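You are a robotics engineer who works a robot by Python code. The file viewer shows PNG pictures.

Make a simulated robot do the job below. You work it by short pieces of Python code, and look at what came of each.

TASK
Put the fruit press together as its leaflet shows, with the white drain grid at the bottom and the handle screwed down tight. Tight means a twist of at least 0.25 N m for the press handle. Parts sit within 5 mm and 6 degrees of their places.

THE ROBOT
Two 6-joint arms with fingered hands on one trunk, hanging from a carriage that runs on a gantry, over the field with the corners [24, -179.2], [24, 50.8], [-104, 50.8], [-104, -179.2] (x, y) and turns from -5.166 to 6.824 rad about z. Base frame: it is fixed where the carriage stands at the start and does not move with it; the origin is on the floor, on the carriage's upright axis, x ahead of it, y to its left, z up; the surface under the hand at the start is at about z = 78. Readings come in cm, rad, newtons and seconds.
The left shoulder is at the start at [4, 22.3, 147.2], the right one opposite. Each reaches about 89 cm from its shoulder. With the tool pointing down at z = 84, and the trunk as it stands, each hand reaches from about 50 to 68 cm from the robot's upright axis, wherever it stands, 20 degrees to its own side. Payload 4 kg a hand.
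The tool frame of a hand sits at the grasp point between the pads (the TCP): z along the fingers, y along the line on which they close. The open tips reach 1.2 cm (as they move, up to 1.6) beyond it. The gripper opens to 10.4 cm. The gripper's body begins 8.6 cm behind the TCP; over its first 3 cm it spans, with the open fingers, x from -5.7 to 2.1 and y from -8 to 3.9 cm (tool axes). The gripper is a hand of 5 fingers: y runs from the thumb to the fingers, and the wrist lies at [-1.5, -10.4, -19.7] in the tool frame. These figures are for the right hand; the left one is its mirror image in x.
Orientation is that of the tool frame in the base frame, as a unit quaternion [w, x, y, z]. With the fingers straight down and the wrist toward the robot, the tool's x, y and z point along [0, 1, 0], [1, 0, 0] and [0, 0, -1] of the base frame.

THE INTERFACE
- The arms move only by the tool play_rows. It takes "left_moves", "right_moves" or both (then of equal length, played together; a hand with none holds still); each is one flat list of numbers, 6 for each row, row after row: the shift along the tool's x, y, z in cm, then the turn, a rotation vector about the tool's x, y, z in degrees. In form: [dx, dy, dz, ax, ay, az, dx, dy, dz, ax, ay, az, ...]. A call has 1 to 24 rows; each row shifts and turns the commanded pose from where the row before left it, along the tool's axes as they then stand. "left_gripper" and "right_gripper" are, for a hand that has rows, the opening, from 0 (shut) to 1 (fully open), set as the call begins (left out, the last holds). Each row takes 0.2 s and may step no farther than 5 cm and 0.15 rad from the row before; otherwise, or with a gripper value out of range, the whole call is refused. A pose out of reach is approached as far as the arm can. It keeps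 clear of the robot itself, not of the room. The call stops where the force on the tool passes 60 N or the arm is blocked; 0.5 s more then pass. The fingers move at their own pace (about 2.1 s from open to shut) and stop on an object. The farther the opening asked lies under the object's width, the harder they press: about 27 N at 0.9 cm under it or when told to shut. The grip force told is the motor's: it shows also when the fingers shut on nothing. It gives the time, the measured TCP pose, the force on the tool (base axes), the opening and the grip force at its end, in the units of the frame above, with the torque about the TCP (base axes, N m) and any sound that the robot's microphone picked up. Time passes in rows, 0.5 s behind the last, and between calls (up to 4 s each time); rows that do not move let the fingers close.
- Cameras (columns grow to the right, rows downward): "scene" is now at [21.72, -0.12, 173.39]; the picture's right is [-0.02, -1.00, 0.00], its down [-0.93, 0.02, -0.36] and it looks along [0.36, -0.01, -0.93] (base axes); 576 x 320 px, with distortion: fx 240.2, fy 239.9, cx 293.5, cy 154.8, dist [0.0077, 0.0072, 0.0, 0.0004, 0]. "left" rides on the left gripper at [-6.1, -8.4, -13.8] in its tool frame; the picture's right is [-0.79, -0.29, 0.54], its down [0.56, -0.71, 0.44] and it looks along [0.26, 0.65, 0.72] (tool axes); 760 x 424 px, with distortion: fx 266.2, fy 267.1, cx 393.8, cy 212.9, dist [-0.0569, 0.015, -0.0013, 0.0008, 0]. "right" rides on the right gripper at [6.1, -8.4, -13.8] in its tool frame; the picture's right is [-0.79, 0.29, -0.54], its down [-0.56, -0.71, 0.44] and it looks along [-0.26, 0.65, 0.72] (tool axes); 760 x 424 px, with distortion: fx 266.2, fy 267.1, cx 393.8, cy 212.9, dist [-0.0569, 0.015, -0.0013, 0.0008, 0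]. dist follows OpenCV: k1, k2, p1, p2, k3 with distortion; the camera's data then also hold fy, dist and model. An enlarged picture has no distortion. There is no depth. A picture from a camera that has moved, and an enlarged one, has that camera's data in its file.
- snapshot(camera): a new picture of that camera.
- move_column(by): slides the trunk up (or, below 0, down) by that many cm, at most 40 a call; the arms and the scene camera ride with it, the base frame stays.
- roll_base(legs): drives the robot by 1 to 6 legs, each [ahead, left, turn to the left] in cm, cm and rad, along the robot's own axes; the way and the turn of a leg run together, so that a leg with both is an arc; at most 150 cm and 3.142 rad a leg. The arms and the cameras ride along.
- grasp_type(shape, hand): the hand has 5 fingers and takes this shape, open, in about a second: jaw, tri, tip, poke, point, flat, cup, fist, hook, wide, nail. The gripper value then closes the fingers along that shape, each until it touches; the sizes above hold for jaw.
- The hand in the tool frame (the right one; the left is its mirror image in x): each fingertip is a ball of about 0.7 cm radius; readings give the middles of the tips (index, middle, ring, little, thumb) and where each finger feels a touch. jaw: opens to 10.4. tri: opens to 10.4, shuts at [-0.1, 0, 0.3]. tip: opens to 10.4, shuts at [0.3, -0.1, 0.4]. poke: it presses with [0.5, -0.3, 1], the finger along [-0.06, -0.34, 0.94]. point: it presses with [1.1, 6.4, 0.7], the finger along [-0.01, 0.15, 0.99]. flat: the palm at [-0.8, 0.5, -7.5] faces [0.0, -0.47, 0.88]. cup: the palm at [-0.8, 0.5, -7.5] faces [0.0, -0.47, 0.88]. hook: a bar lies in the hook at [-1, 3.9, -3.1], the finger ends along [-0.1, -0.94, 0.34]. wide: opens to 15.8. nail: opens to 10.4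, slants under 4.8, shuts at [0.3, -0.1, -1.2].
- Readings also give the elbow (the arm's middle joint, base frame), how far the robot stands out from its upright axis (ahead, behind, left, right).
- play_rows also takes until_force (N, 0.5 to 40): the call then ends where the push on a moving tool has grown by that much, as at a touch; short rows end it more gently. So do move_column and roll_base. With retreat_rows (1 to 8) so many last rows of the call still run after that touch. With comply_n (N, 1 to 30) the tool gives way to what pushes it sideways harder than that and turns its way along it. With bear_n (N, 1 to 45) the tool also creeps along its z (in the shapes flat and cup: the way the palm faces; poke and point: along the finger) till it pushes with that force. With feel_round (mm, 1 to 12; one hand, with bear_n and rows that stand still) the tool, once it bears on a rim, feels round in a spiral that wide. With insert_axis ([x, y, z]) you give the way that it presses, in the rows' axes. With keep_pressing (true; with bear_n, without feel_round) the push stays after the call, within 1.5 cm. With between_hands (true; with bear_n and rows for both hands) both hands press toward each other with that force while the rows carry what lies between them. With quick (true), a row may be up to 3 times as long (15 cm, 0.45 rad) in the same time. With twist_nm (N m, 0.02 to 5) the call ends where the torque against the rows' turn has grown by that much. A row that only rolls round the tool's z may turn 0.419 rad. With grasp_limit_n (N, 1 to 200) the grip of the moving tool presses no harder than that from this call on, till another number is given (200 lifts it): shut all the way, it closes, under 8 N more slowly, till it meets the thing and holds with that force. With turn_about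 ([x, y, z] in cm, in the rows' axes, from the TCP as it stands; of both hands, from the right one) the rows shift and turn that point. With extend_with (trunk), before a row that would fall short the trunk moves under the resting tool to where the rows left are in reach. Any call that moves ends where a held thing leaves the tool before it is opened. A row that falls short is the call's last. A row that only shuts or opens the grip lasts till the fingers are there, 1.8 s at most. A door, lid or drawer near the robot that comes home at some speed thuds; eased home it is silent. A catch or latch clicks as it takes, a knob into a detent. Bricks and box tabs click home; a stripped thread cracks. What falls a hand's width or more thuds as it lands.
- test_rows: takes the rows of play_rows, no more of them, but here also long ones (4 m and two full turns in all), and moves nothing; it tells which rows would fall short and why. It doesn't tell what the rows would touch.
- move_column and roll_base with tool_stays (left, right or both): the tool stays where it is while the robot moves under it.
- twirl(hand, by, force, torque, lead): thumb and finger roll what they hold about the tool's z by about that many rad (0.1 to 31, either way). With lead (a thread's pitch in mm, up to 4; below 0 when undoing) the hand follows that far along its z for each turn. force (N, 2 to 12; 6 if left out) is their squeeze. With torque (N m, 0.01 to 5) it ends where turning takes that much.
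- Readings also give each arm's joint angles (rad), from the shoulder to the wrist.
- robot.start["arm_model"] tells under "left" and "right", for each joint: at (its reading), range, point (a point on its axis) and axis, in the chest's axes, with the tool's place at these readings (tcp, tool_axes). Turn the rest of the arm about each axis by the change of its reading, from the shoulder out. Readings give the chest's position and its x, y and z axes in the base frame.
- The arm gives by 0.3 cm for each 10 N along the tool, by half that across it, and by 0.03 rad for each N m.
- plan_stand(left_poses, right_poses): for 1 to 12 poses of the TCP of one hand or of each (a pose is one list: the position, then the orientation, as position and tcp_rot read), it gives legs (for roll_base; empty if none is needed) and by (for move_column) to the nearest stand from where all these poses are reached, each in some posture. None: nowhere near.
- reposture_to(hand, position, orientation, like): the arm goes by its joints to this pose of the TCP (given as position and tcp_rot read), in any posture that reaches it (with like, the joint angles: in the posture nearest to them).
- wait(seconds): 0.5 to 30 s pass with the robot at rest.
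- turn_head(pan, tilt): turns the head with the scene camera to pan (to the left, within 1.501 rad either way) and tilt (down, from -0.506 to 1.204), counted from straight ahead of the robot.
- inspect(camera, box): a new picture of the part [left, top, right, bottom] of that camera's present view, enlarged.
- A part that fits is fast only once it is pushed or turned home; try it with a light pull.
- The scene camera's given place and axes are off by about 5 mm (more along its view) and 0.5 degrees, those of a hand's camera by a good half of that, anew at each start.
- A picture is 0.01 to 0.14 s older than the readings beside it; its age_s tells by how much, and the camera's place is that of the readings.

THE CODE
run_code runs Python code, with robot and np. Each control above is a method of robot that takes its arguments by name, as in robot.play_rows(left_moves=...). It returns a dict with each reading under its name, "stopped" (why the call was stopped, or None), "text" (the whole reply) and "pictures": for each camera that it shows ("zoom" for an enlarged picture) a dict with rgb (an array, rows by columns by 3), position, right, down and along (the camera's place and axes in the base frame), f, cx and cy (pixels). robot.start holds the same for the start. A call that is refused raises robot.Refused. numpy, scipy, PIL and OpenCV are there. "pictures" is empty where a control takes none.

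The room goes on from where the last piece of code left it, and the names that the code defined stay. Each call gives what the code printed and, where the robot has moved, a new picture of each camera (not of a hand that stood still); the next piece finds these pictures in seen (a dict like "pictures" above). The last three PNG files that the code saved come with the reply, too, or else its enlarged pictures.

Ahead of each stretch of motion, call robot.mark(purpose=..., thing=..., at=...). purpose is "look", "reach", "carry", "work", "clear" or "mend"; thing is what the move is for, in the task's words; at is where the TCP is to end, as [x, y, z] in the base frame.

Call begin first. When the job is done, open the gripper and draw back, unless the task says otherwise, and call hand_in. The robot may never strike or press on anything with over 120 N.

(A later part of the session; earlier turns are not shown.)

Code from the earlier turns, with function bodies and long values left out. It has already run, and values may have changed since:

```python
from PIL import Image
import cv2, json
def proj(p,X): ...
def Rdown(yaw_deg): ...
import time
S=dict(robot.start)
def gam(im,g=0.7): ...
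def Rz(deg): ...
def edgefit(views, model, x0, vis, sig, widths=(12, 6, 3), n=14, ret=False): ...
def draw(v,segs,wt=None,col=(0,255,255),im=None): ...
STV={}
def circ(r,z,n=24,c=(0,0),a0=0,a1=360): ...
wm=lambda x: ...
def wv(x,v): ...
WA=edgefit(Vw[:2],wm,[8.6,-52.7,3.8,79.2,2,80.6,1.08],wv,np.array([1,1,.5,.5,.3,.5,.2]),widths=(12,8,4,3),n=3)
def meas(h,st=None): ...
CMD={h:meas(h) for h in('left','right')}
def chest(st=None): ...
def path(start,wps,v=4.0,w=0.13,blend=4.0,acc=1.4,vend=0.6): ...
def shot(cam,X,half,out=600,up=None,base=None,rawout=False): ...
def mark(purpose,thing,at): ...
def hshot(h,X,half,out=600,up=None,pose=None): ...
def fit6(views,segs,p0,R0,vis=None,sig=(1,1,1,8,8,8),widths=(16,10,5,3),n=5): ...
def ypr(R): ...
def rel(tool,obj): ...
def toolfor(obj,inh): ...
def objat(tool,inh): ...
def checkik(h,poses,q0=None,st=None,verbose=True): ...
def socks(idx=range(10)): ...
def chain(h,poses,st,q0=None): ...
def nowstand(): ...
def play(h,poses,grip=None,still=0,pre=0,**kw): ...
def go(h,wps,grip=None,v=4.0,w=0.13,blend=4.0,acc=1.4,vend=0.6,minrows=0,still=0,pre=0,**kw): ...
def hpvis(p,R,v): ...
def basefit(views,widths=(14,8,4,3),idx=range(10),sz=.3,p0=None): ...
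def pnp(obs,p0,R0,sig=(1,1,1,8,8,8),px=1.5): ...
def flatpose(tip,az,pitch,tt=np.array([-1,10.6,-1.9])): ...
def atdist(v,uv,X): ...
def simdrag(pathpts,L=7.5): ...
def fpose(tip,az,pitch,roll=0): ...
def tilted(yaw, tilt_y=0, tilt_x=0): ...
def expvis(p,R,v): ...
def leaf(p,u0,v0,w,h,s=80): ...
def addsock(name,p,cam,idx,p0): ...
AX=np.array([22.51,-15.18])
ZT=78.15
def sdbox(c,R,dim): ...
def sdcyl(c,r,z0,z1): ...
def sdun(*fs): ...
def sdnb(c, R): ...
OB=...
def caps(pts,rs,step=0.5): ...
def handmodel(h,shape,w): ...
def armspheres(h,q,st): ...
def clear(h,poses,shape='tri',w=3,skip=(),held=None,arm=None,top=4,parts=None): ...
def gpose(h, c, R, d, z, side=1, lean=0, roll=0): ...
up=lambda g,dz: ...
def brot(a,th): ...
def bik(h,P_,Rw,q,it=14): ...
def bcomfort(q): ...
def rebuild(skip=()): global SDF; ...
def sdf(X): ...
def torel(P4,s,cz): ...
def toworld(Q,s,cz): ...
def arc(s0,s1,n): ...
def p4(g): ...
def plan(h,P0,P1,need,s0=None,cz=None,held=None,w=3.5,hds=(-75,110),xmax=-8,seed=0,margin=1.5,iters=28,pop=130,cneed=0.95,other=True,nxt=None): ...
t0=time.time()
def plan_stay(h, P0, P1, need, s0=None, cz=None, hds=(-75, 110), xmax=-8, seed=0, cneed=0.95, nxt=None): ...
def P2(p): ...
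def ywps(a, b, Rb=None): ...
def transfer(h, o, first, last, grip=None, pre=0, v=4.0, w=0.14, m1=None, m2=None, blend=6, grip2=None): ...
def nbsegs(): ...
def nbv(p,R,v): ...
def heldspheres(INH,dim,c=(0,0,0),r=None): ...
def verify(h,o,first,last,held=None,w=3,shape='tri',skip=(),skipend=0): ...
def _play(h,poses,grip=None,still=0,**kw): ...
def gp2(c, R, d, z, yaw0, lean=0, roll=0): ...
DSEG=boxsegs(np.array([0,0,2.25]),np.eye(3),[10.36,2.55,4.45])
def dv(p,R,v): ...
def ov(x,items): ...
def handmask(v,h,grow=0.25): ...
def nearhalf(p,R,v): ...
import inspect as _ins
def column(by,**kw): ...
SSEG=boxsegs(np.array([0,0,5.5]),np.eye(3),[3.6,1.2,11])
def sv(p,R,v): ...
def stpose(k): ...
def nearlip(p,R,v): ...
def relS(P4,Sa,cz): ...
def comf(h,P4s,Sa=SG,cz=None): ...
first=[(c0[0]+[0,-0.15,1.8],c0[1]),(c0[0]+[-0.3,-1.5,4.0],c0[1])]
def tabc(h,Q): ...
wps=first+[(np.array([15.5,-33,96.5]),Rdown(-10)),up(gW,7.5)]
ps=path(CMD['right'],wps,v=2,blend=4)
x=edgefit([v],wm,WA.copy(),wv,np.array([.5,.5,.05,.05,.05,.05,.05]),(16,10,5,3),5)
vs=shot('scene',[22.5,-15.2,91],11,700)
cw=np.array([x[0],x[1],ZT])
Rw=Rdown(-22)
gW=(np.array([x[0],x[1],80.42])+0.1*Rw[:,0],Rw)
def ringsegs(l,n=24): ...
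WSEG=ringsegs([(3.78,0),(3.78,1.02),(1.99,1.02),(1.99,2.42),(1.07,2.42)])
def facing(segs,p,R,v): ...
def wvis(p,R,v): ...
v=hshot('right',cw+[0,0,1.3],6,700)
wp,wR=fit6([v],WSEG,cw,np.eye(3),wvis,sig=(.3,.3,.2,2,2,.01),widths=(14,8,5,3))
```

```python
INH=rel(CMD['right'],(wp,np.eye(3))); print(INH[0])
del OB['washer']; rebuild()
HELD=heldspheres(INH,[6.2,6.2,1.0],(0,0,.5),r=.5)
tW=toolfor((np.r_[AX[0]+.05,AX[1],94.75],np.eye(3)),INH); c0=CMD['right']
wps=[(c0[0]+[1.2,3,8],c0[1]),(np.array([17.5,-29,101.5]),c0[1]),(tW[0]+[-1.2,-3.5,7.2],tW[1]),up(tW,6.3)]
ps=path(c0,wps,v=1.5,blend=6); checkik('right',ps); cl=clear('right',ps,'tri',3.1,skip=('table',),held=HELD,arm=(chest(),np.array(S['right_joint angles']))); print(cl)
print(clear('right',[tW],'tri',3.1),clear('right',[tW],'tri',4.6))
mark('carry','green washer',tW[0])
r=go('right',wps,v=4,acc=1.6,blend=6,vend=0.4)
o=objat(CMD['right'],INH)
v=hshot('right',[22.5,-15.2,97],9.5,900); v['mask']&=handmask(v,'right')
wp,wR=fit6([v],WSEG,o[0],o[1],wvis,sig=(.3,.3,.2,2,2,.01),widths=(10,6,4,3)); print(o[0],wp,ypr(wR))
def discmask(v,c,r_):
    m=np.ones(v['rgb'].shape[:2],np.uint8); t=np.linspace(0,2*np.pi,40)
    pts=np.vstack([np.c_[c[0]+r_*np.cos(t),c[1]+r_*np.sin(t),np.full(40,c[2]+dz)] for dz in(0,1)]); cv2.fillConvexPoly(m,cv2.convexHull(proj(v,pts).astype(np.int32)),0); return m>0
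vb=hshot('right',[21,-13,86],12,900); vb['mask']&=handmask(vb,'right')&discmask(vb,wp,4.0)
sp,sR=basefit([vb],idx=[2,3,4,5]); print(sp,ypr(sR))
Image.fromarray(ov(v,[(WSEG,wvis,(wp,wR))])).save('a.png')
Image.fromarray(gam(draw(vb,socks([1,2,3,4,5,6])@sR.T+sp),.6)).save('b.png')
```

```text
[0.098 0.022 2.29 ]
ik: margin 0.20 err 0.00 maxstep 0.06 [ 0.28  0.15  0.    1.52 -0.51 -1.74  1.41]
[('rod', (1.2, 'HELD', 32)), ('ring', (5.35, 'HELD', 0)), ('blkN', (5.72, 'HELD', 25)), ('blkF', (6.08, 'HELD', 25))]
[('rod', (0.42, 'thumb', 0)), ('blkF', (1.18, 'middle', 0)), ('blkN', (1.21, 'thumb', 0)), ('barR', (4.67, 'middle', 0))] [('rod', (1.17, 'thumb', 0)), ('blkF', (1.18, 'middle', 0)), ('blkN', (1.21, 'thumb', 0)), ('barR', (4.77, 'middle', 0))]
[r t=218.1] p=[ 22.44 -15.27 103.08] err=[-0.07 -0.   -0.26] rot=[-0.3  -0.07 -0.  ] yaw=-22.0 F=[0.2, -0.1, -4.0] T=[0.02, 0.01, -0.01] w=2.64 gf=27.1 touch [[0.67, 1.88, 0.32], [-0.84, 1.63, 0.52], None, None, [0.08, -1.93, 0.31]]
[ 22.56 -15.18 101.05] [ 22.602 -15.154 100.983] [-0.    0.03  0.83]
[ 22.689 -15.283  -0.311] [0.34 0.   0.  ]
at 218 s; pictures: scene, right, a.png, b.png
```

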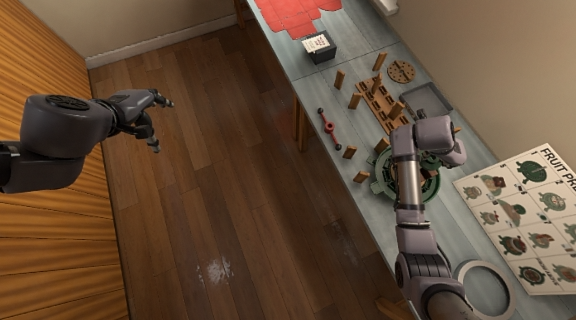

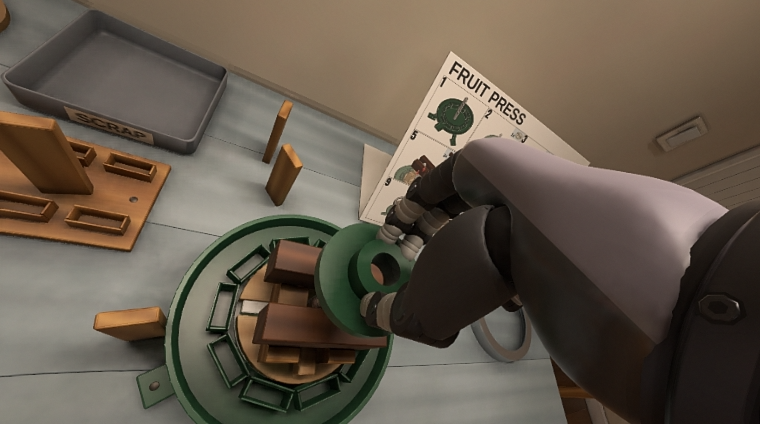

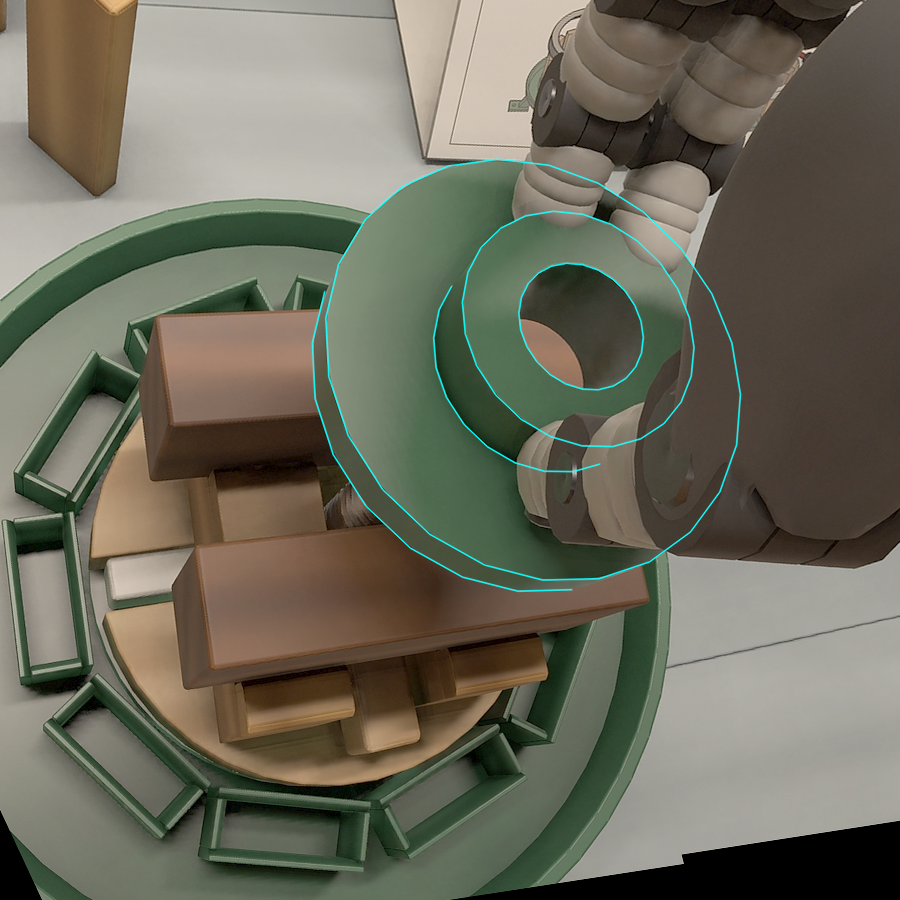

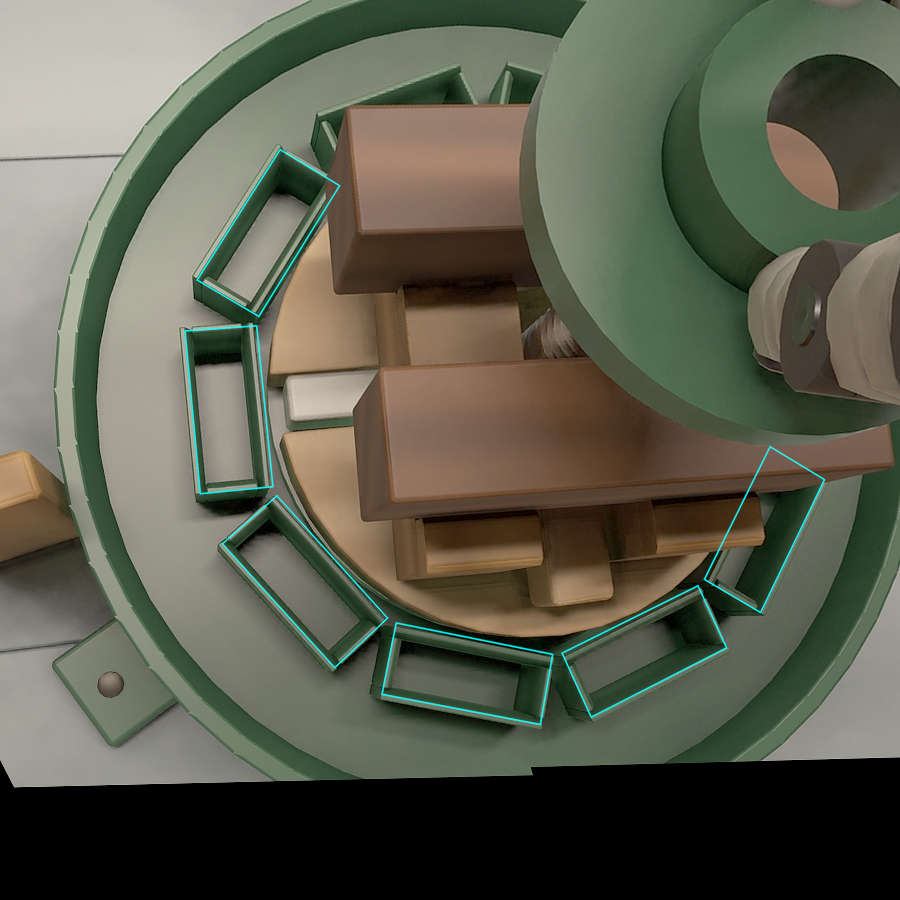

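```python
INH=rel(CMD['right'],(wp,np.eye(3)))
tW=toolfor((np.array([22.61,-15.23,94.75]),np.eye(3)),INH)
mark('carry','green washer',tW[0])
r=go('right',[up(tW,5.4),up(tW,-0.4)],v=0.5,blend=0.8,until_force=4)
print(r['stopped'], objat(meas('right'),INH)[0])
o=objat(CMD['right'],INH)
v=hshot('right',[22.5,-15.2,96],7,700); v['mask']&=handmask(v,'right')
wp,wR=fit6([v],WSEG,o[0],o[1],wvis,sig=(.3,.3,.2,2,2,.01),widths=(10,6,4,3)); print(o[0],wp,ypr(wR))
Image.fromarray(ov(v,[(WSEG,wvis,(wp,wR))])).save('a.png')
```

```text
[r t=221.5] p=[ 22.51 -15.41  97.4 ] err=[-0.   -0.07  0.69] rot=[-0.17 -0.25 -0.16] yaw=-22.2 F=[-2.5, 0.5, -1.7] T=[-0.01, 0.02, 0.03] w=2.48 gf=26.9 STOP: STOP  14 (right hand): the force on the tool changed by as much as was asked touch [[0.74, 1.81, 0.4], [-0.93, 1.62, 0.4], None, None, [-0.02, -1.95, 0.3]]
stopped in row 14 (right hand): the force on the tool changed by as much as was asked; the commanded pose now lies on the row's line, as far along as the tool got [ 22.616 -15.303  95.043]
[ 22.616 -15.303  95.043] [ 22.583 -15.171  95.035] [-0.16 -0.2   0.02]
at 222 s; pictures: scene, right, a.png
```

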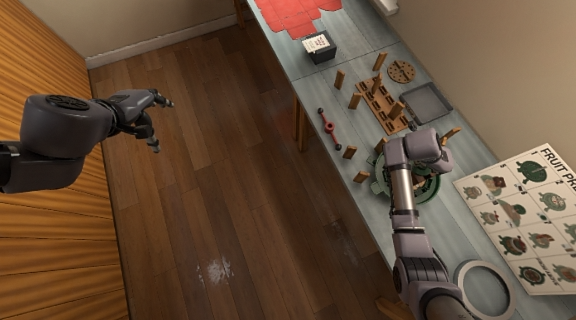

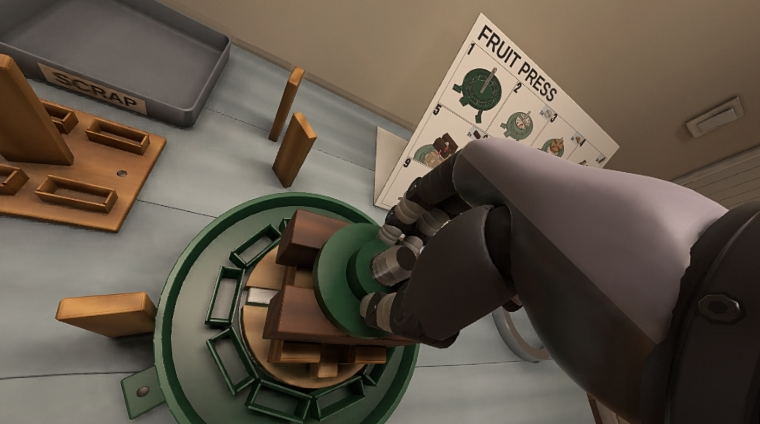

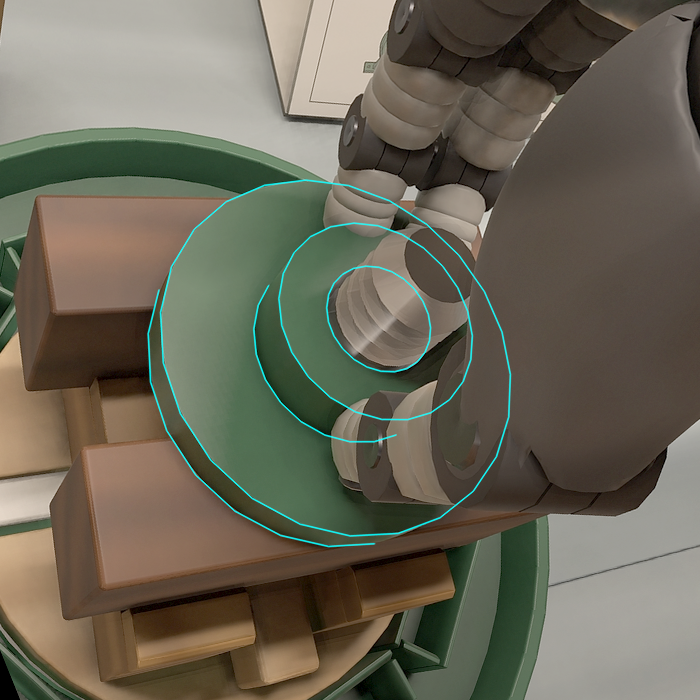

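```python
OB['washer']=sdun(sdcyl(AX,3.8,94.75,95.8),sdcyl(AX,2.0,94.75,97.2)) if sdun.__code__.co_argcount==0 else sdun([sdcyl(AX,3.8,94.75,95.8),sdcyl(AX,2.0,94.75,97.2)])
print(OB['washer'](np.array([[22.5,-15.2,99.],[27.5,-15.2,95.]]))); rebuild()
AX2=np.array([22.56,-15.19])
wrap=lambda a:(a+180)%360-180
SG=np.stack(np.meshgrid(np.arange(-46,-9,2.),np.arange(-80,50,2.),np.arange(-45,116,5.),indexing='ij'),-1).reshape(-1,3)
PK={};PLC={}
for k,s in STV.items():
    for o in(0,1):
        y=wrap(s[2]+90+180*o); P=np.array([s[0],s[1],s[3]-0.3,y]); c=comf('right',[P,P+[0,0,9,0]])
        cl=clear('right',[P2(P)],'tri',3.2,skip=('st'+k,))[0]
        if (c>0.9).sum()>3: PK[k,o]=(P,c>0.9,cl); print(k,o,round(y),(c>0.9).sum(),cl)
for i in range(10):
    a=18+36*i
    for o in(0,1):
        y=wrap(a+180*o); P=np.r_[AX2+7.95*np.array([np.cos(np.radians(a)),np.sin(np.radians(a))]),94.75+(0.95 if i in(1,3,6,8) else 0),y]; c=comf('right',[P,P+[0,0,5,0]])
        cl=clear('right',[P2(P)],'tri',2.0)[0]
        if (c>0.9).sum()>3: PLC[i,o]=(P,c>0.9,cl); print(a,'thumb '+('in','out')[o],round(y),(c>0.9).sum(),cl)
```

```text
[1.8  1.19]
A 1 79 2061 ('stB', (7.46, 'thumb', 0))
B 0 -29 2966 ('rack', (7.63, 'thumb', 0))
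B 1 151 894 ('rack', (7.62, 'index', 0))
C 0 16 5191 ('rack', (7.63, 'thumb', 0))
C 1 -164 89 ('rack', (7.62, 'index', 0))
D 0 -97 139 ('stE', (3.24, 'folded', 0))
D 1 83 1345 ('stE', (4.66, 'thumb', 0))
E 0 -51 2511 ('stD', (4.04, 'index', 0))
E 1 129 1006 ('stD', (3.72, 'folded', 0))
F 0 20 4700 ('stG', (7.35, 'folded', 0))
F 1 -160 369 ('stG', (9.02, 'index', 0))
G 0 -123 5 ('stF', (7.43, 'thumb', 0))
G 1 57 5692 ('stB', (6.59, 'folded', 0))
H 0 12 7093 ('pan', (2.13, 'middle', 0))
H 1 -168 500 ('pan', (2.07, 'index', 0))
I 0 -125 74 ('stJ', (5.51, 'index', 0))
I 1 55 6733 ('stJ', (5.45, 'thumb', 0))
J 0 -131 217 ('spout', (2.9, 'index', 0))
J 1 49 7000 ('spout', (3.41, 'thumb', 0))
18 thumb in 18 7131 ('washer', (0.44, 'thumb', 0))
18 thumb out -162 126 ('blkF', (0.26, 'middle', 0))
54 thumb in 54 6964 ('blkF', (-0.14, 'thumb', 0))
54 thumb out -126 43 ('blkF', (-0.15, 'index', 0))
90 thumb in 90 5883 ('washer', (0.4, 'thumb', 0))
90 thumb out -90 1392 ('blkN', (-0.14, 'middle', 0))
126 thumb in 126 3796 ('blkN', (-0.14, 'thumb', 0))
126 thumb out -54 3984 ('blkN', (-0.13, 'index', 0))
162 thumb in 162 1814 ('washer', (0.35, 'thumb', 0))
162 thumb out -18 6582 ('washer', (0.66, 'index', 0))
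198 thumb in -162 451 ('washer', (0.36, 'thumb', 0))
198 thumb out 18 8227 ('blkN', (0.54, 'middle', 0))
234 thumb in -126 287 ('blkN', (-0.14, 'thumb', 0))
234 thumb out 54 7806 ('blkN', (-0.07, 'index', 0))
270 thumb in -90 1801 ('washer', (0.41, 'thumb', 0))
270 thumb out 90 5875 ('blkF', (0.11, 'middle', 0))
306 thumb in -54 3979 ('blkF', (-0.14, 'thumb', 0))
306 thumb out 126 2994 ('blkF', (-0.06, 'index', 0))
342 thumb in -18 6373 ('washer', (0.45, 'thumb', 0))
342 thumb out 162 909 ('blkF', (0.46, 'index', 0))
at 222 s; pictures: none, as the robot has not moved
```

```python
from scipy.ndimage import distance_transform_edt as edt
shp=(len(np.arange(-46,-9,2.)),len(np.arange(-80,50,2.)),len(np.arange(-45,116,5.)))
PKs={k:v for k,v in PK.items() if v[1].sum()>800}; PLs={k:v for k,v in PLC.items() if v[1].sum()>1300 and k not in[(2,1)]}
NODE={**PKs,**PLs}
NODE['start']=(p4(CMD['right']),np.arange(len(SG))==np.argmin(np.linalg.norm(SG-nowstand(),axis=1)),None)
DT={k:edt(~v[1].reshape(shp),sampling=(2/22,2/22,5/30)).ravel() for k,v in NODE.items()}
def armt(a,b): return max(np.linalg.norm((a-b)[:2])/18,abs(wrap(a[3]-b[3]))/38)+0.03*np.linalg.norm((a-b)[:2])+0.005*abs(wrap(a[3]-b[3]))
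PC={}
for a in NODE:
    for b in NODE:
        d=DT[a][NODE[b][1]].min(); PC[a,b]=armt(NODE[a][0],NODE[b][0])+(2.1+0.6*d if d>0 else 0)
def dpcost(seq,ret=False):
    # greedy runs of common stands
    cur=NODE['start'][1].copy(); c=0; prev='start'; runs=[]; last_=None
    for n in seq:
        c+=armt(NODE[prev][0],NODE[n][0]); m=cur&NODE[n][1]
        if m.any(): cur=m
        else:
            d=DT[n][cur].min(); c+=2.1+0.6*d+0.3; runs.append((prev,SG[cur].mean(0).round(0),int(cur.sum()))); cur=NODE[n][1].copy()
        prev=n
    runs.append((prev,SG[cur].mean(0).round(0),int(cur.sum())))
    return (c,runs) if ret else c
import random
optsP={k:[q for q in PKs if q[0]==k] for k in STV}; optsS={i:[q for q in PLs if q[0]==i] for i in range(10)}
def mk(st,so): 
    s=[]
    for a,b in zip(st,so): s+=[a,b]
    return s
out=[]; t0=time.time()
for seed in range(6):
    random.seed(seed); st=[random.choice(optsP[k]) for k in random.sample(list(STV),10)]; so=[random.choice(optsS[i]) for i in random.sample(range(5),5)+random.sample(range(5,10),5)]
    c=dpcost(mk(st,so)); best=(c,st[:],so[:]); N=9000
    for it in range(N):
        T_=2.0*(1-it/N)+0.05; a,b=st[:],so[:]; m=random.random(); i,j=random.sample(range(10),2)
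        if m<.35: a[i],a[j]=a[j],a[i]
        elif m<.8:
            j=(i//5)*5+random.randrange(5); b[i],b[j]=b[j],b[i]
            if m<.6: a[i],a[j]=a[j],a[i]
        elif m<.88: a[i]=random.choice(optsP[a[i][0]])
        else: b[i]=random.choice(optsS[b[i][0]])
        c2=dpcost(mk(a,b))
        if c2<c or random.random()<np.exp((c-c2)/T_): st,so,c=a,b,c2
        if c<best[0]: best=(c,st[:],so[:])
    out.append(best); print(round(best[0],1),[(f'{a[0]}{a[1]}',18+36*b[0],'io'[b[1]]) for a,b in zip(best[1],best[2])],round(time.time()-t0))
    if time.time()-t0>45: break
out.sort(key=lambda t:t[0]); print(*dpcost(mk(out[0][1],out[0][2]),True)[1],sep='\n')
```

```text
Traceback (most recent call last):
  File "code125", line 6, in <module>
    DT={k:edt(~v[1].reshape(shp),sampling=(2/22,2/22,5/30)).ravel() for k,v in NODE.items()}
               ~~~~~~~~~~~~^^^^^
ValueError: cannot reshape array of size 67500 into shape (19,65,33)
at 222 s; pictures: none, as the robot has not moved
```

```python
def comf(h,P4s,Sa=None,cz=None):
    Sa=SG if Sa is None else Sa; cz=chest()[0][2] if cz is None else cz
    return np.min([tabc(h,relS(p,Sa,cz)) for p in P4s],0)
PKs={k:(v[0],comf('right',[v[0],v[0]+[0,0,9,0]])>0.9,v[2]) for k,v in PK.items()}; PKs={k:v for k,v in PKs.items() if v[1].sum()>500}
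PLs={k:(v[0],comf('right',[v[0],v[0]+[0,0,5,0]])>0.9,v[2]) for k,v in PLC.items()}; PLs={k:v for k,v in PLs.items() if v[1].sum()>900 and k!=(2,1)}
print({k:v[1].sum() for k,v in {**PKs,**PLs}.items()})
NODE={**PKs,**PLs}
NODE['start']=(p4(CMD['right']),np.arange(len(SG))==np.argmin(np.linalg.norm(SG-nowstand(),axis=1)),None)
DT={k:edt(~v[1].reshape(shp),sampling=(2/22,2/22,5/30)).ravel() for k,v in NODE.items()}
def armt(a,b): return max(np.linalg.norm((a-b)[:2])/18,abs(wrap(a[3]-b[3]))/38)+0.03*np.linalg.norm((a-b)[:2])+0.005*abs(wrap(a[3]-b[3]))
AT={(a,b):armt(NODE[a][0],NODE[b][0]) for a in NODE for b in NODE}
IDX={k:np.flatnonzero(v[1]) for k,v in NODE.items()}
def dpcost(seq,ret=False):
    cur=IDX['start']; c=0; prev='start'; runs=[]
    for n in seq:
        c+=AT[prev,n]; m=cur[NODE[n][1][cur]]
        if len(m): cur=m
        else:
            d=DT[n][cur].min(); c+=2.4+0.6*d
            if ret: runs.append((prev,SG[cur].mean(0).round(0),len(cur)))
            cur=IDX[n]
        prev=n
    if ret: runs.append((prev,SG[cur].mean(0).round(0),len(cur)))
    return (c,runs) if ret else c
import random
optsP={k:[q for q in PKs if q[0]==k] for k in STV}; optsS={i:[q for q in PLs if q[0]==i] for i in range(10)}
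def mk(st,so): 
    s=[]
    for a,b in zip(st,so): s+=[a,b]
    return s
out=[]; t0=time.time()
for seed in range(12):
    random.seed(seed); st=[random.choice(optsP[k]) for k in random.sample(list(STV),10)]; so=[random.choice(optsS[i]) for i in random.sample(range(5),5)+random.sample(range(5,10),5)]
    c=dpcost(mk(st,so)); best=(c,st[:],so[:]); N=20000
    for it in range(N):
        T_=2.0*(1-it/N)+0.05; a,b=st[:],so[:]; m=random.random(); i,j=random.sample(range(10),2)
        if m<.35: a[i],a[j]=a[j],a[i]
        elif m<.8:
            j=(i//5)*5+random.randrange(5); b[i],b[j]=b[j],b[i]
            if m<.6: a[i],a[j]=a[j],a[i]
        elif m<.88: a[i]=random.choice(optsP[a[i][0]])
        else: b[i]=random.choice(optsS[b[i][0]])
        c2=dpcost(mk(a,b))
        if c2<c or random.random()<np.exp(max(-50,(c-c2)/T_)): st,so,c=a,b,c2
        if c<best[0]: best=(c,st[:],so[:])
    out.append(best); print(round(best[0],1),[(f'{a[0]}{a[1]}',18+36*b[0],'io'[b[1]]) for a,b in zip(best[1],best[2])],round(time.time()-t0))
    if time.time()-t0>40: break
out.sort(key=lambda t:t[0]); print(*dpcost(mk(out[0][1],out[0][2]),True)[1],sep='\n')
```

```text
{('A', 1): np.int64(1791), ('B', 0): np.int64(2886), ('B', 1): np.int64(763), ('C', 0): np.int64(4887), ('D', 1): np.int64(1052), ('E', 0): np.int64(2309), ('E', 1): np.int64(820), ('F', 0): np.int64(4003), ('G', 1): np.int64(5185), ('H', 0): np.int64(6165), ('I', 1): np.int64(5124), ('J', 1): np.int64(5273), (0, 0): np.int64(6595), (1, 0): np.int64(6400), (2, 0): np.int64(5526), (3, 0): np.int64(3522), (3, 1): np.int64(3028), (4, 0): np.int64(1680), (4, 1): np.int64(4912), (5, 1): np.int64(6361), (6, 1): np.int64(6072), (7, 0): np.int64(1645), (7, 1): np.int64(5169), (8, 0): np.int64(3669), (8, 1): np.int64(2702), (9, 0): np.int64(6029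)}
68.7 [('H0', 162, 'o'), ('F0', 18, 'i'), ('C0', 54, 'i'), ('G1', 90, 'i'), ('A1', 126, 'i'), ('E1', 306, 'o'), ('D1', 270, 'o'), ('J1', 234, 'o'), ('I1', 198, 'o'), ('B0', 342, 'i')] 2
64.8 [('B0', 126, 'o'), ('F0', 90, 'i'), ('A1', 54, 'i'), ('G1', 162, 'o'), ('H0', 18, 'i'), ('C0', 306, 'i'), ('E0', 342, 'i'), ('J1', 198, 'o'), ('I1', 234, 'o'), ('D1', 270, 'o')] 4
67.0 [('G1', 90, 'i'), ('A1', 54, 'i'), ('C0', 18, 'i'), ('B0', 126, 'o'), ('F0', 162, 'o'), ('H0', 342, 'i'), ('J1', 198, 'o'), ('I1', 234, 'o'), ('D1', 306, 'o'), ('E1', 270, 'o')] 5
66.8 [('H0', 18, 'i'), ('C0', 54, 'i'), ('J1', 162, 'o'), ('B0', 126, 'o'), ('F0', 90, 'i'), ('G1', 342, 'i'), ('E0', 306, 'i'), ('A1', 198, 'o'), ('I1', 234, 'o'), ('D1', 270, 'o')] 7
64.3 [('C0', 18, 'i'), ('D1', 54, 'i'), ('G1', 90, 'i'), ('F0', 126, 'o'), ('B0', 162, 'o'), ('H0', 198, 'o'), ('I1', 234, 'o'), ('J1', 270, 'o'), ('A1', 342, 'i'), ('E0', 306, 'i')] 9
65.6 [('H0', 162, 'o'), ('J1', 90, 'i'), ('G1', 54, 'i'), ('C0', 18, 'i'), ('F0', 126, 'o'), ('B0', 306, 'i'), ('E0', 342, 'i'), ('A1', 198, 'o'), ('I1', 234, 'o'), ('D1', 270, 'o')] 11
65.2 [('B0', 126, 'o'), ('F0', 162, 'o'), ('H0', 18, 'i'), ('C0', 54, 'i'), ('I1', 90, 'i'), ('G1', 198, 'o'), ('J1', 234, 'o'), ('D1', 270, 'o'), ('A1', 342, 'i'), ('E0', 306, 'i')] 13
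66.4 [('G1', 90, 'i'), ('A1', 54, 'i'), ('C0', 18, 'i'), ('H0', 162, 'o'), ('F0', 126, 'o'), ('B0', 342, 'i'), ('I1', 198, 'o'), ('J1', 234, 'o'), ('D1', 306, 'o'), ('E1', 270, 'o')] 16
64.4 [('G1', 90, 'i'), ('D1', 54, 'i'), ('C0', 18, 'i'), ('F0', 126, 'o'), ('B0', 162, 'o'), ('H0', 198, 'o'), ('I1', 234, 'o'), ('J1', 270, 'o'), ('A1', 342, 'i'), ('E0', 306, 'i')] 19
64.8 [('B0', 126, 'o'), ('F0', 90, 'i'), ('A1', 54, 'i'), ('G1', 162, 'o'), ('H0', 18, 'i'), ('C0', 306, 'i'), ('E0', 342, 'i'), ('J1', 198, 'o'), ('I1', 234, 'o'), ('D1', 270, 'o')] 22
66.1 [('A1', 90, 'i'), ('F0', 126, 'o'), ('B0', 162, 'o'), ('H0', 18, 'i'), ('G1', 54, 'i'), ('C0', 306, 'i'), ('E0', 342, 'i'), ('J1', 198, 'o'), ('I1', 234, 'o'), ('D1', 270, 'o')] 25
65.4 [('C0', 18, 'i'), ('B0', 126, 'o'), ('F0', 162, 'o'), ('G1', 90, 'i'), ('A1', 54, 'i'), ('D1', 270, 'o'), ('J1', 234, 'o'), ('I1', 198, 'o'), ('H0', 342, 'i'), ('E0', 306, 'i')] 28
('start', array([-36., -42.,  65.]), 1)
((2, 0), array([-23., -25.,  68.]), 7)
(('B', 0), array([-32.,  41.,  17.]), 10)
((7, 1), array([-38.,  -3.,  28.]), 119)
((8, 0), array([-12.,  46.,   0.]), 1)
at 222 s; pictures: none, as the robot has not moved
```

```python
AT0=dict(AT)
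def segd(a,b):
    d=b-a; t=np.clip((AX2-a)@d/(d@d+1e-9),0,1); return np.linalg.norm(a+t*d-AX2)
for a in PKs:
    for b in PLs:
        dd=segd(PKs[a][0][:2],PLs[b][0][:2]); AT[a,b]=AT0[a,b]+(1.5 if dd<6.5 else 0)
out=[]; t0=time.time()
for seed in range(16):
    random.seed(seed+50); st=[random.choice(optsP[k]) for k in random.sample(list(STV),10)]; so=[random.choice(optsS[i]) for i in random.sample(range(5),5)+random.sample(range(5,10),5)]
    f=lambda a,b: dpcost(mk(a,b))+(0 if b[0]==(4,1) else 2)
    c=f(st,so); best=(c,st[:],so[:]); N=20000
    for it in range(N):
        T_=2.0*(1-it/N)+0.05; a,b=st[:],so[:]; m=random.random(); i,j=random.sample(range(10),2)
        if m<.35: a[i],a[j]=a[j],a[i]
        elif m<.8:
            j=(i//5)*5+random.randrange(5); b[i],b[j]=b[j],b[i]
            if m<.6: a[i],a[j]=a[j],a[i]
        elif m<.88: a[i]=random.choice(optsP[a[i][0]])
        else: b[i]=random.choice(optsS[b[i][0]])
        c2=f(a,b)
        if c2<c or random.random()<np.exp(max(-50,(c-c2)/T_)): st,so,c=a,b,c2
        if c<best[0]: best=(c,st[:],so[:])
    out.append(best)
    if time.time()-t0>40: break
out.sort(key=lambda t:t[0])
for best in out[:5]:
    print(round(best[0],1),' '.join(f"{a[0]}{a[1]}>{18+36*b[0]}{'io'[b[1]]}" for a,b in zip(best[1],best[2]))); print('    ',*dpcost(mk(best[1],best[2]),True)[1])
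```

```text
65.7 H0>162o F0>126o B0>18i C0>54i G1>90i I1>198o J1>234o D1>270o A1>342i E0>306i
     ('start', array([-36., -42.,  65.]), 1) ((3, 1), array([-42.,  40.,  14.]), 17) ((2, 0), array([-30.,  36.,  15.]), 1) ((6, 1), array([-31.,  -8.,  35.]), 987) ((7, 1), array([-14., -36.,  60.]), 181) ((8, 0), array([-12.,  46.,   0.]), 1)
65.7 H0>162o F0>126o B0>18i C0>54i G1>90i I1>198o J1>234o D1>270o A1>342i E0>306i
     ('start', array([-36., -42.,  65.]), 1) ((3, 1), array([-42.,  40.,  14.]), 17) ((2, 0), array([-30.,  36.,  15.]), 1) ((6, 1), array([-31.,  -8.,  35.]), 987) ((7, 1), array([-14., -36.,  60.]), 181) ((8, 0), array([-12.,  46.,   0.]), 1)
66.2 H0>162o G1>54i C0>18i B0>126o F0>90i I1>198o J1>234o D1>270o A1>342i E0>306i
     ('start', array([-36., -42.,  65.]), 1) ((0, 0), array([-31.,  13.,  27.]), 214) (('F', 0), array([-32.,  41.,  17.]), 10) ((6, 1), array([-33., -26.,  57.]), 576) ((7, 1), array([-14., -36.,  60.]), 181) ((8, 0), array([-12.,  46.,   0.]), 1)
66.4 H0>162o F0>126o B0>18i A1>90i G1>54i D1>270o E1>306o I1>234o J1>198o C0>342i
     ('start', array([-36., -42.,  65.]), 1) ((3, 1), array([-42.,  40.,  14.]), 17) ((0, 0), array([-29.,  39.,  14.]), 16) (('G', 1), array([-11.,  47.,   0.]), 3) ((8, 1), array([-14., -41.,  69.]), 53) ((9, 0), array([-28.,  28.,   1.]), 24)
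66.4 H0>162o F0>126o B0>18i C0>54i G1>90i I1>198o J1>234o D1>270o E1>306o A1>342i
     ('start', array([-36., -42.,  65.]), 1) ((3, 1), array([-42.,  40.,  14.]), 17) ((2, 0), array([-30.,  36.,  15.]), 1) ((6, 1), array([-31.,  -8.,  35.]), 987) ((8, 1), array([-14., -40.,  64.]), 91) ((9, 0), array([-12.,  47.,   0.]), 2)
at 222 s; pictures: none, as the robot has not moved
```

```python
G2_=np.stack(np.meshgrid(np.arange(-44,-9,3.),np.arange(-70,49,4.),np.arange(-20,101,8.),indexing='ij'),-1).reshape(-1,3)
FS={}
for k,v in NODE.items():
    if k=='start': continue
    c=comf('right',[v[0],v[0]+[0,0,9 if k in PKs else 5,0]],G2_); FS[k]=np.flatnonzero(c>0.95)
TC={}
def tcost(a,b):
    if (a,b) in TC: return TC[a,b]
    Sa=nowstand()[None] if a=='start' else G2_[FS[a]]; Sb=G2_[FS[b]]; Pa,Pb=NODE[a][0],NODE[b][0]; cz=chest()[0][2]
    ra=relS(Pa,Sa,cz); rb=relS(Pb,Sb,cz)
    dxy=np.linalg.norm(ra[:,None,:2]-rb[None,:,:2],axis=2); dy=np.abs(ra[:,None,3]-rb[None,:,3]); ta=np.maximum(dxy/18,dy/38)
    dh=np.abs(Sa[:,None,2]-Sb[None,:,2]); bt=np.hypot(np.linalg.norm(Sa[:,None,:2]-Sb[None,:,:2],axis=2)/22,dh/30); mv=bt>1e-6
    def wpos(r,Sx):
        t=np.radians(Sx[...,2]); return np.stack([Sx[...,0]+np.cos(t)*r[...,0]-np.sin(t)*r[...,1],Sx[...,1]+np.sin(t)*r[...,0]+np.cos(t)*r[...,1]],-1)
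    L1=np.linalg.norm(wpos(ra[:,None],Sb[None])-Pa[:2],axis=2); L2=np.linalg.norm(wpos(rb[None],Sa[:,None])-Pb[:2],axis=2)
    C=(ta+mv*(bt+2.1)+0.06*(dxy+np.minimum(L1,L2))+0.008*(dy+dh)+(AT[a,b]-AT0[a,b])).astype(np.float32); TC[a,b]=C; return C
def standdp(seq):
    prev='start'; V=np.zeros(1); bp=[]
    for n in seq:
        M=V[:,None]+tcost(prev,n); bp.append(M.argmin(0)); V=M.min(0); prev=n
    j=V.argmin(); c=V[j]; st=[]
    for n,b in zip(seq[::-1],bp[::-1]): st.append(G2_[FS[n][j]]); j=b[j]
    return c,st[::-1]
def parse(s): 
    q=[]
    for t in s.split():
        a,b=t.split('>'); q+=[(a[0],int(a[1])),((int(b[:-1])-18)//36,'io'.index(b[-1]))]
    return q
def show(seq): return ' '.join(f"{a[0]}{a[1]}>{18+36*b[0]}{'io'[b[1]]}" for a,b in zip(seq[::2],seq[1::2]))
seq=parse('H0>162o F0>126o B0>18i C0>54i G1>90i I1>198o J1>234o D1>270o A1>342i E0>306i'); c,st=standdp(seq); print(c); best=(c,seq); t0=time.time(); random.seed(1); n=0
while time.time()-t0<45:
    a,b=seq[::2],seq[1::2]; m=random.random(); i,j=random.sample(range(10),2); n+=1
    if m<.35: a[i],a[j]=a[j],a[i]
    elif m<.85:
        j=(i//5)*5+random.randrange(5); b[i],b[j]=b[j],b[i]
        if m<.6: a[i],a[j]=a[j],a[i]
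    elif m<.9: a[i]=random.choice(optsP[a[i][0]])
    else: b[i]=random.choice(optsS[b[i][0]])
    if b[0][1]!=1 and b[0][0]!=0: continue
    s2=mk(a,b); c2,_=standdp(s2)
    if c2<c+0.6*random.random()*(1-(time.time()-t0)/45)*3: seq,c=s2,c2
    if c<best[0]: best=(c,seq)
c,st=standdp(best[1]); print(n,c,show(best[1])); print([tuple(s) for s in np.array(st).astype(int).tolist()])
```

```text
88.60163724422455
481 83.86668193340302 B0>126o H0>162o C0>18i G1>90i A1>54i D1>270o I1>234o J1>198o F0>342i E0>306i
[(-26, 6, 60), (-35, 2, 36), (-35, 2, 36), (-35, 2, 36), (-35, 2, 36), (-35, 2, 36), (-35, 2, 36), (-35, 2, 36), (-14, 18, 52), (-17, 6, 28), (-17, 6, 28), (-35, 6, 20), (-35, 6, 20), (-35, 6, 20), (-35, 6, 20), (-35, 6, 20), (-32, 26, 44), (-20, 6, 12), (-20, 6, 12), (-20, 6, 12)]
at 222 s; pictures: none, as the robot has not moved
```

```python
seq=parse('H0>162o C0>18i G1>90i F0>126o A1>54i D1>270o I1>234o J1>198o B0>342i E0>306i'); c,st=standdp(seq); print(c); best=(c,seq); t0=time.time(); random.seed(2); n=0
while time.time()-t0<50:
    a,b=seq[::2],seq[1::2]; m=random.random(); i,j=random.sample(range(1,10),2); n+=1
    if m<.35: a[i],a[j]=a[j],a[i]
    elif m<.85:
        j=(i//5)*5+random.randrange(5)
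        if j==0: continue
        b[i],b[j]=b[j],b[i]
        if m<.6: a[i],a[j]=a[j],a[i]
    elif m<.9: a[i]=random.choice(optsP[a[i][0]])
    else: b[i]=random.choice(optsS[b[i][0]])
    s2=mk(a,b); c2,_=standdp(s2)
    if c2<c+0.6*random.random()*(1-(time.time()-t0)/50)*3: seq,c=s2,c2
    if c<best[0]: best=(c,seq)
c,st=standdp(best[1]); print(n,c,show(best[1])); print([tuple(s) for s in np.array(st).astype(int).tolist()]); SEQ,STS=best[1],st
```

```text
91.4404467344284
1256 88.90566694736481 H0>162o C0>54i A1>18i B0>126o F0>90i G1>198o J1>234o I1>270o D1>342i E0>306i
[(-32, -26, 68), (-32, -26, 68), (-32, -26, 68), (-32, -26, 68), (-20, 2, 76), (-38, 2, 44), (-38, 22, 44), (-44, 18, 36), (-44, 18, 36), (-44, 18, 36), (-44, 18, 36), (-38, 6, 20), (-38, 6, 20), (-38, 6, 20), (-38, 6, 20), (-38, 6, 20), (-17, 6, 28), (-17, 6, 28), (-17, 6, 28), (-17, 6, 28)]
at 222 s; pictures: none, as the robot has not moved
```

```python
SEQ=parse('B0>126o H0>162o C0>18i G1>90i A1>54i D1>270o I1>234o J1>198o F0>342i E0>306i'); c,STS=standdp(SEQ)
src=_ins.getsource(plan)
src=src.replace('def plan(h,P0,P1,need,','def planf(h,P0,P1,need,fix=None,').replace("s1=x[:3] if mode!='stay' else s0;","s1=np.array(fix,float) if mode!='stay' else s0;").replace("for mode in('stay','first','last','free'):","for mode in(('stay',) if fix is None else ('first','last','free')):").replace("iters if mode=='free' else iters//2","iters if mode in('free','stay') else 0").replace("for i in range(pop*3):","for i in range(pop*3 if mode in('free','stay') else 1):")
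exec(src)
def spick(k,o=None,z=-0.35):
    s=STV[k]; y=wrap(s[2]+90+180*o); R=Rdown(y); return np.array([s[0],s[1],s[3]+z])+0.15*R[:,0],R
gS=spick('B',0); c0=CMD['right']
first=[up(c0,2.0),(c0[0]+[0.1,0.5,4.6],c0[1])]
print(clear('right',path(c0,first,v=.7),'tri',4.6,skip=('washer',)))
last=[up(gS,8.5),up(gS,5)]
pl=plan('right',p4(first[-1]),p4(last[0]),[p4(gS),p4(up(gS,12))],cneed=1.0,w=4.6,nxt=np.array([-35,2,36.]))
verify('right',pl,first,last,w=4.6,skip=('washer',))
print([tuple(s) for s in np.array(STS).astype(int).tolist()])
```

```text
[('rod', (1.12, 'thumb', 0)), ('blkN', (2.21, 'thumb', 0)), ('blkF', (2.22, 'middle', 0)), ('barR', (5.79, 'middle', 0))]
first stand [-26.1  -5.7  66.9] M [ 22.6 -14.9 102.  -22.2] -> [ 32.7  21.6 102.  -22.1] {'cost': 8.26, 'pen': 0.0, 'L': 43.45, 'd': 2.24, 'cn': 1.01, 'cf': 1.51} [('free', 8.3), ('last', 8.3), ('stay', 200.2)]
A ik: margin 0.31 err 0.01 maxstep 0.04 [ 0.28  0.14  0.    1.47 -0.52 -1.7   1.43]
   [('rod', (1.13, 'thumb', 0)), ('blkN', (2.46, 'thumb', 0)), ('blkF', (2.47, 'middle', 0))]
ride ('rod', (2.02, 'thumb', 0))
B ik: margin 0.33 err 0.00 maxstep 0.11 [ 0.45  0.09  0.    1.   -0.56 -1.5   1.69]
   [('stB', (4.19, 'thumb', 5)), ('stG', (10.69, 'thumb', 5)), ('stC', (11.46, 'folded', 5))]
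[(-26, 6, 60), (-35, 2, 36), (-35, 2, 36), (-35, 2, 36), (-35, 2, 36), (-35, 2, 36), (-35, 2, 36), (-35, 2, 36), (-14, 18, 52), (-17, 6, 28), (-17, 6, 28), (-35, 6, 20), (-35, 6, 20), (-35, 6, 20), (-35, 6, 20), (-35, 6, 20), (-32, 26, 44), (-20, 6, 12), (-20, 6, 12), (-20, 6, 12)]
at 222 s; pictures: none, as the robot has not moved
```

```python
def stfit(k,view=None,show='a.png',half=8):
    p0,R0=stpose(k); v=view or hshot('right',p0+[0,0,6.5],half,700); v['mask']&=handmask(v,'right')
    p,R=fit6([v],SSEG,p0,R0,sv,sig=(.5,.5,.15,.05,.05,4),widths=(16,10,5,3))
    print('stave',k,(p+[0,0,11]).round(2),ypr(R)[0].round(1),'was',STV[k][:4].round(2))
    if show: Image.fromarray(ov(v,[(SSEG,sv,(p,R))])).save(show)
    return v,p,R
r=transfer('right',pl,first,last,grip=0.46,pre=3,m1=('clear','green washer',first[-1][0]),m2=('reach','stave 1 (left side)',gS[0]),grip2=0.28,v=3.5)
v,p_,R_=stfit('B')
vs=shot('scene',[22.5,-15.2,93],10,600)
if vs is not None: Image.fromarray(ov(vs,[(WSEG,wvis,(np.r_[AX2,94.75],np.eye(3)))])).save('b.png')
```

```text
[r t=224.2] p=[ 22.76 -14.89 101.93] err=[ 0.15  0.02 -0.07] rot=[-0.  0.  0.] yaw=-22.2 F=[0.8, -0.4, 0.1] T=[-0.04, 0.0, 0.01] w=4.76 gf=0.0 
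stand [-26.03  -5.65  66.6 ] wanted [-26.13  -5.66  66.87] None {'left': array([-34.53,  51.84, 122.62]), 'right': array([ 32.97,  21.3 , 101.91])} []
[r t=228.0] p=[33.95 25.54 94.87] err=[ 0.   -0.1   0.02] rot=[ 0.12 -0.2   0.06] yaw=-29.1 F=[0.9, 0.6, 0.3] T=[0.0, -0.03, 0.0] w=2.79 gf=0.0 
stave B [34.08 25.54 90.13] -111.8 was [  33.87   25.51 -119.14   90.2 ]
at 228 s; pictures: scene, right, left, a.png, b.png
```

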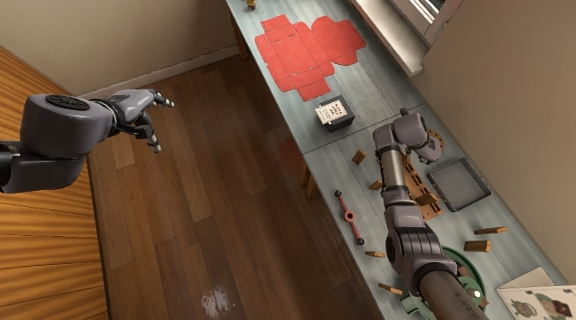

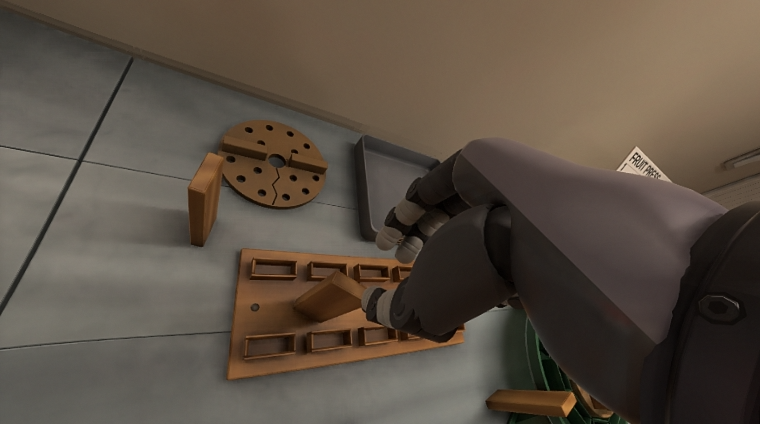

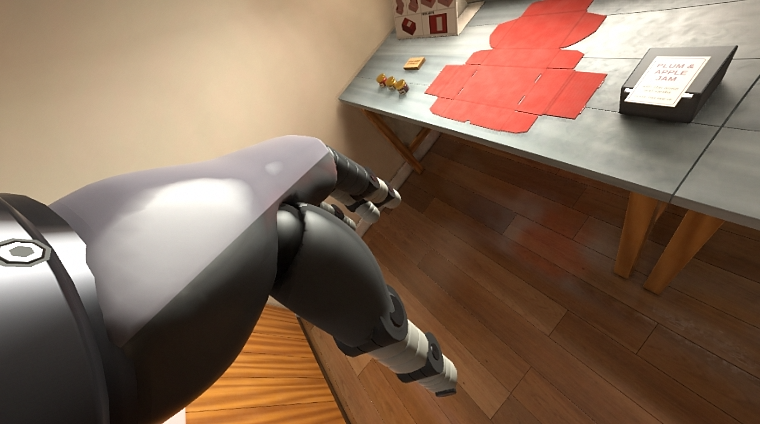

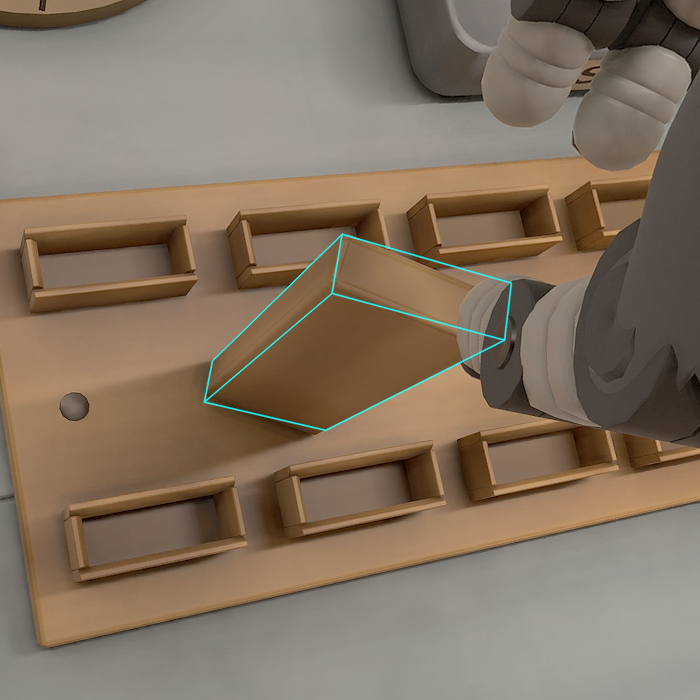

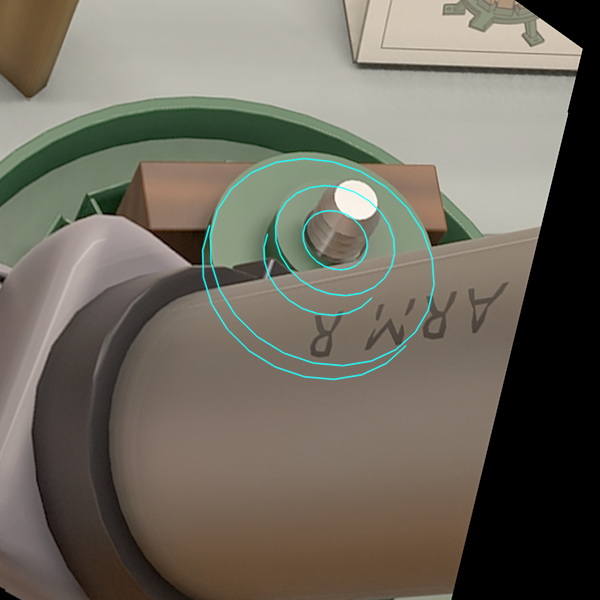

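```python
def stfit(k,view=None,show='a.png',half=6,sy=1.0,widths=(9,6,4,3)):
    p0,R0=stpose(k); v=view or hshot('right',p0+[0,0,6.5],half,700); v['mask']&=handmask(v,'right')
    p,R=fit6([v],SSEG,p0,R0,sv,sig=(.4,.4,.1,.05,.05,sy),widths=widths)
    print('stave',k,(p+[0,0,11]).round(2),ypr(R)[0].round(1),'was',STV[k][:4].round(2))
    if show: Image.fromarray(np.hstack([ov(v,[(SSEG,sv,(p,R))]),ov(v,[(SSEG,sv,(p0,R0))])])).save(show)
    return v,p,R
v,p_,R_=stfit('B')
```

```text
stave B [33.93 25.68 90.19] -118.9 was [  33.87   25.51 -119.14   90.2 ]
at 228 s; pictures: a.png
```

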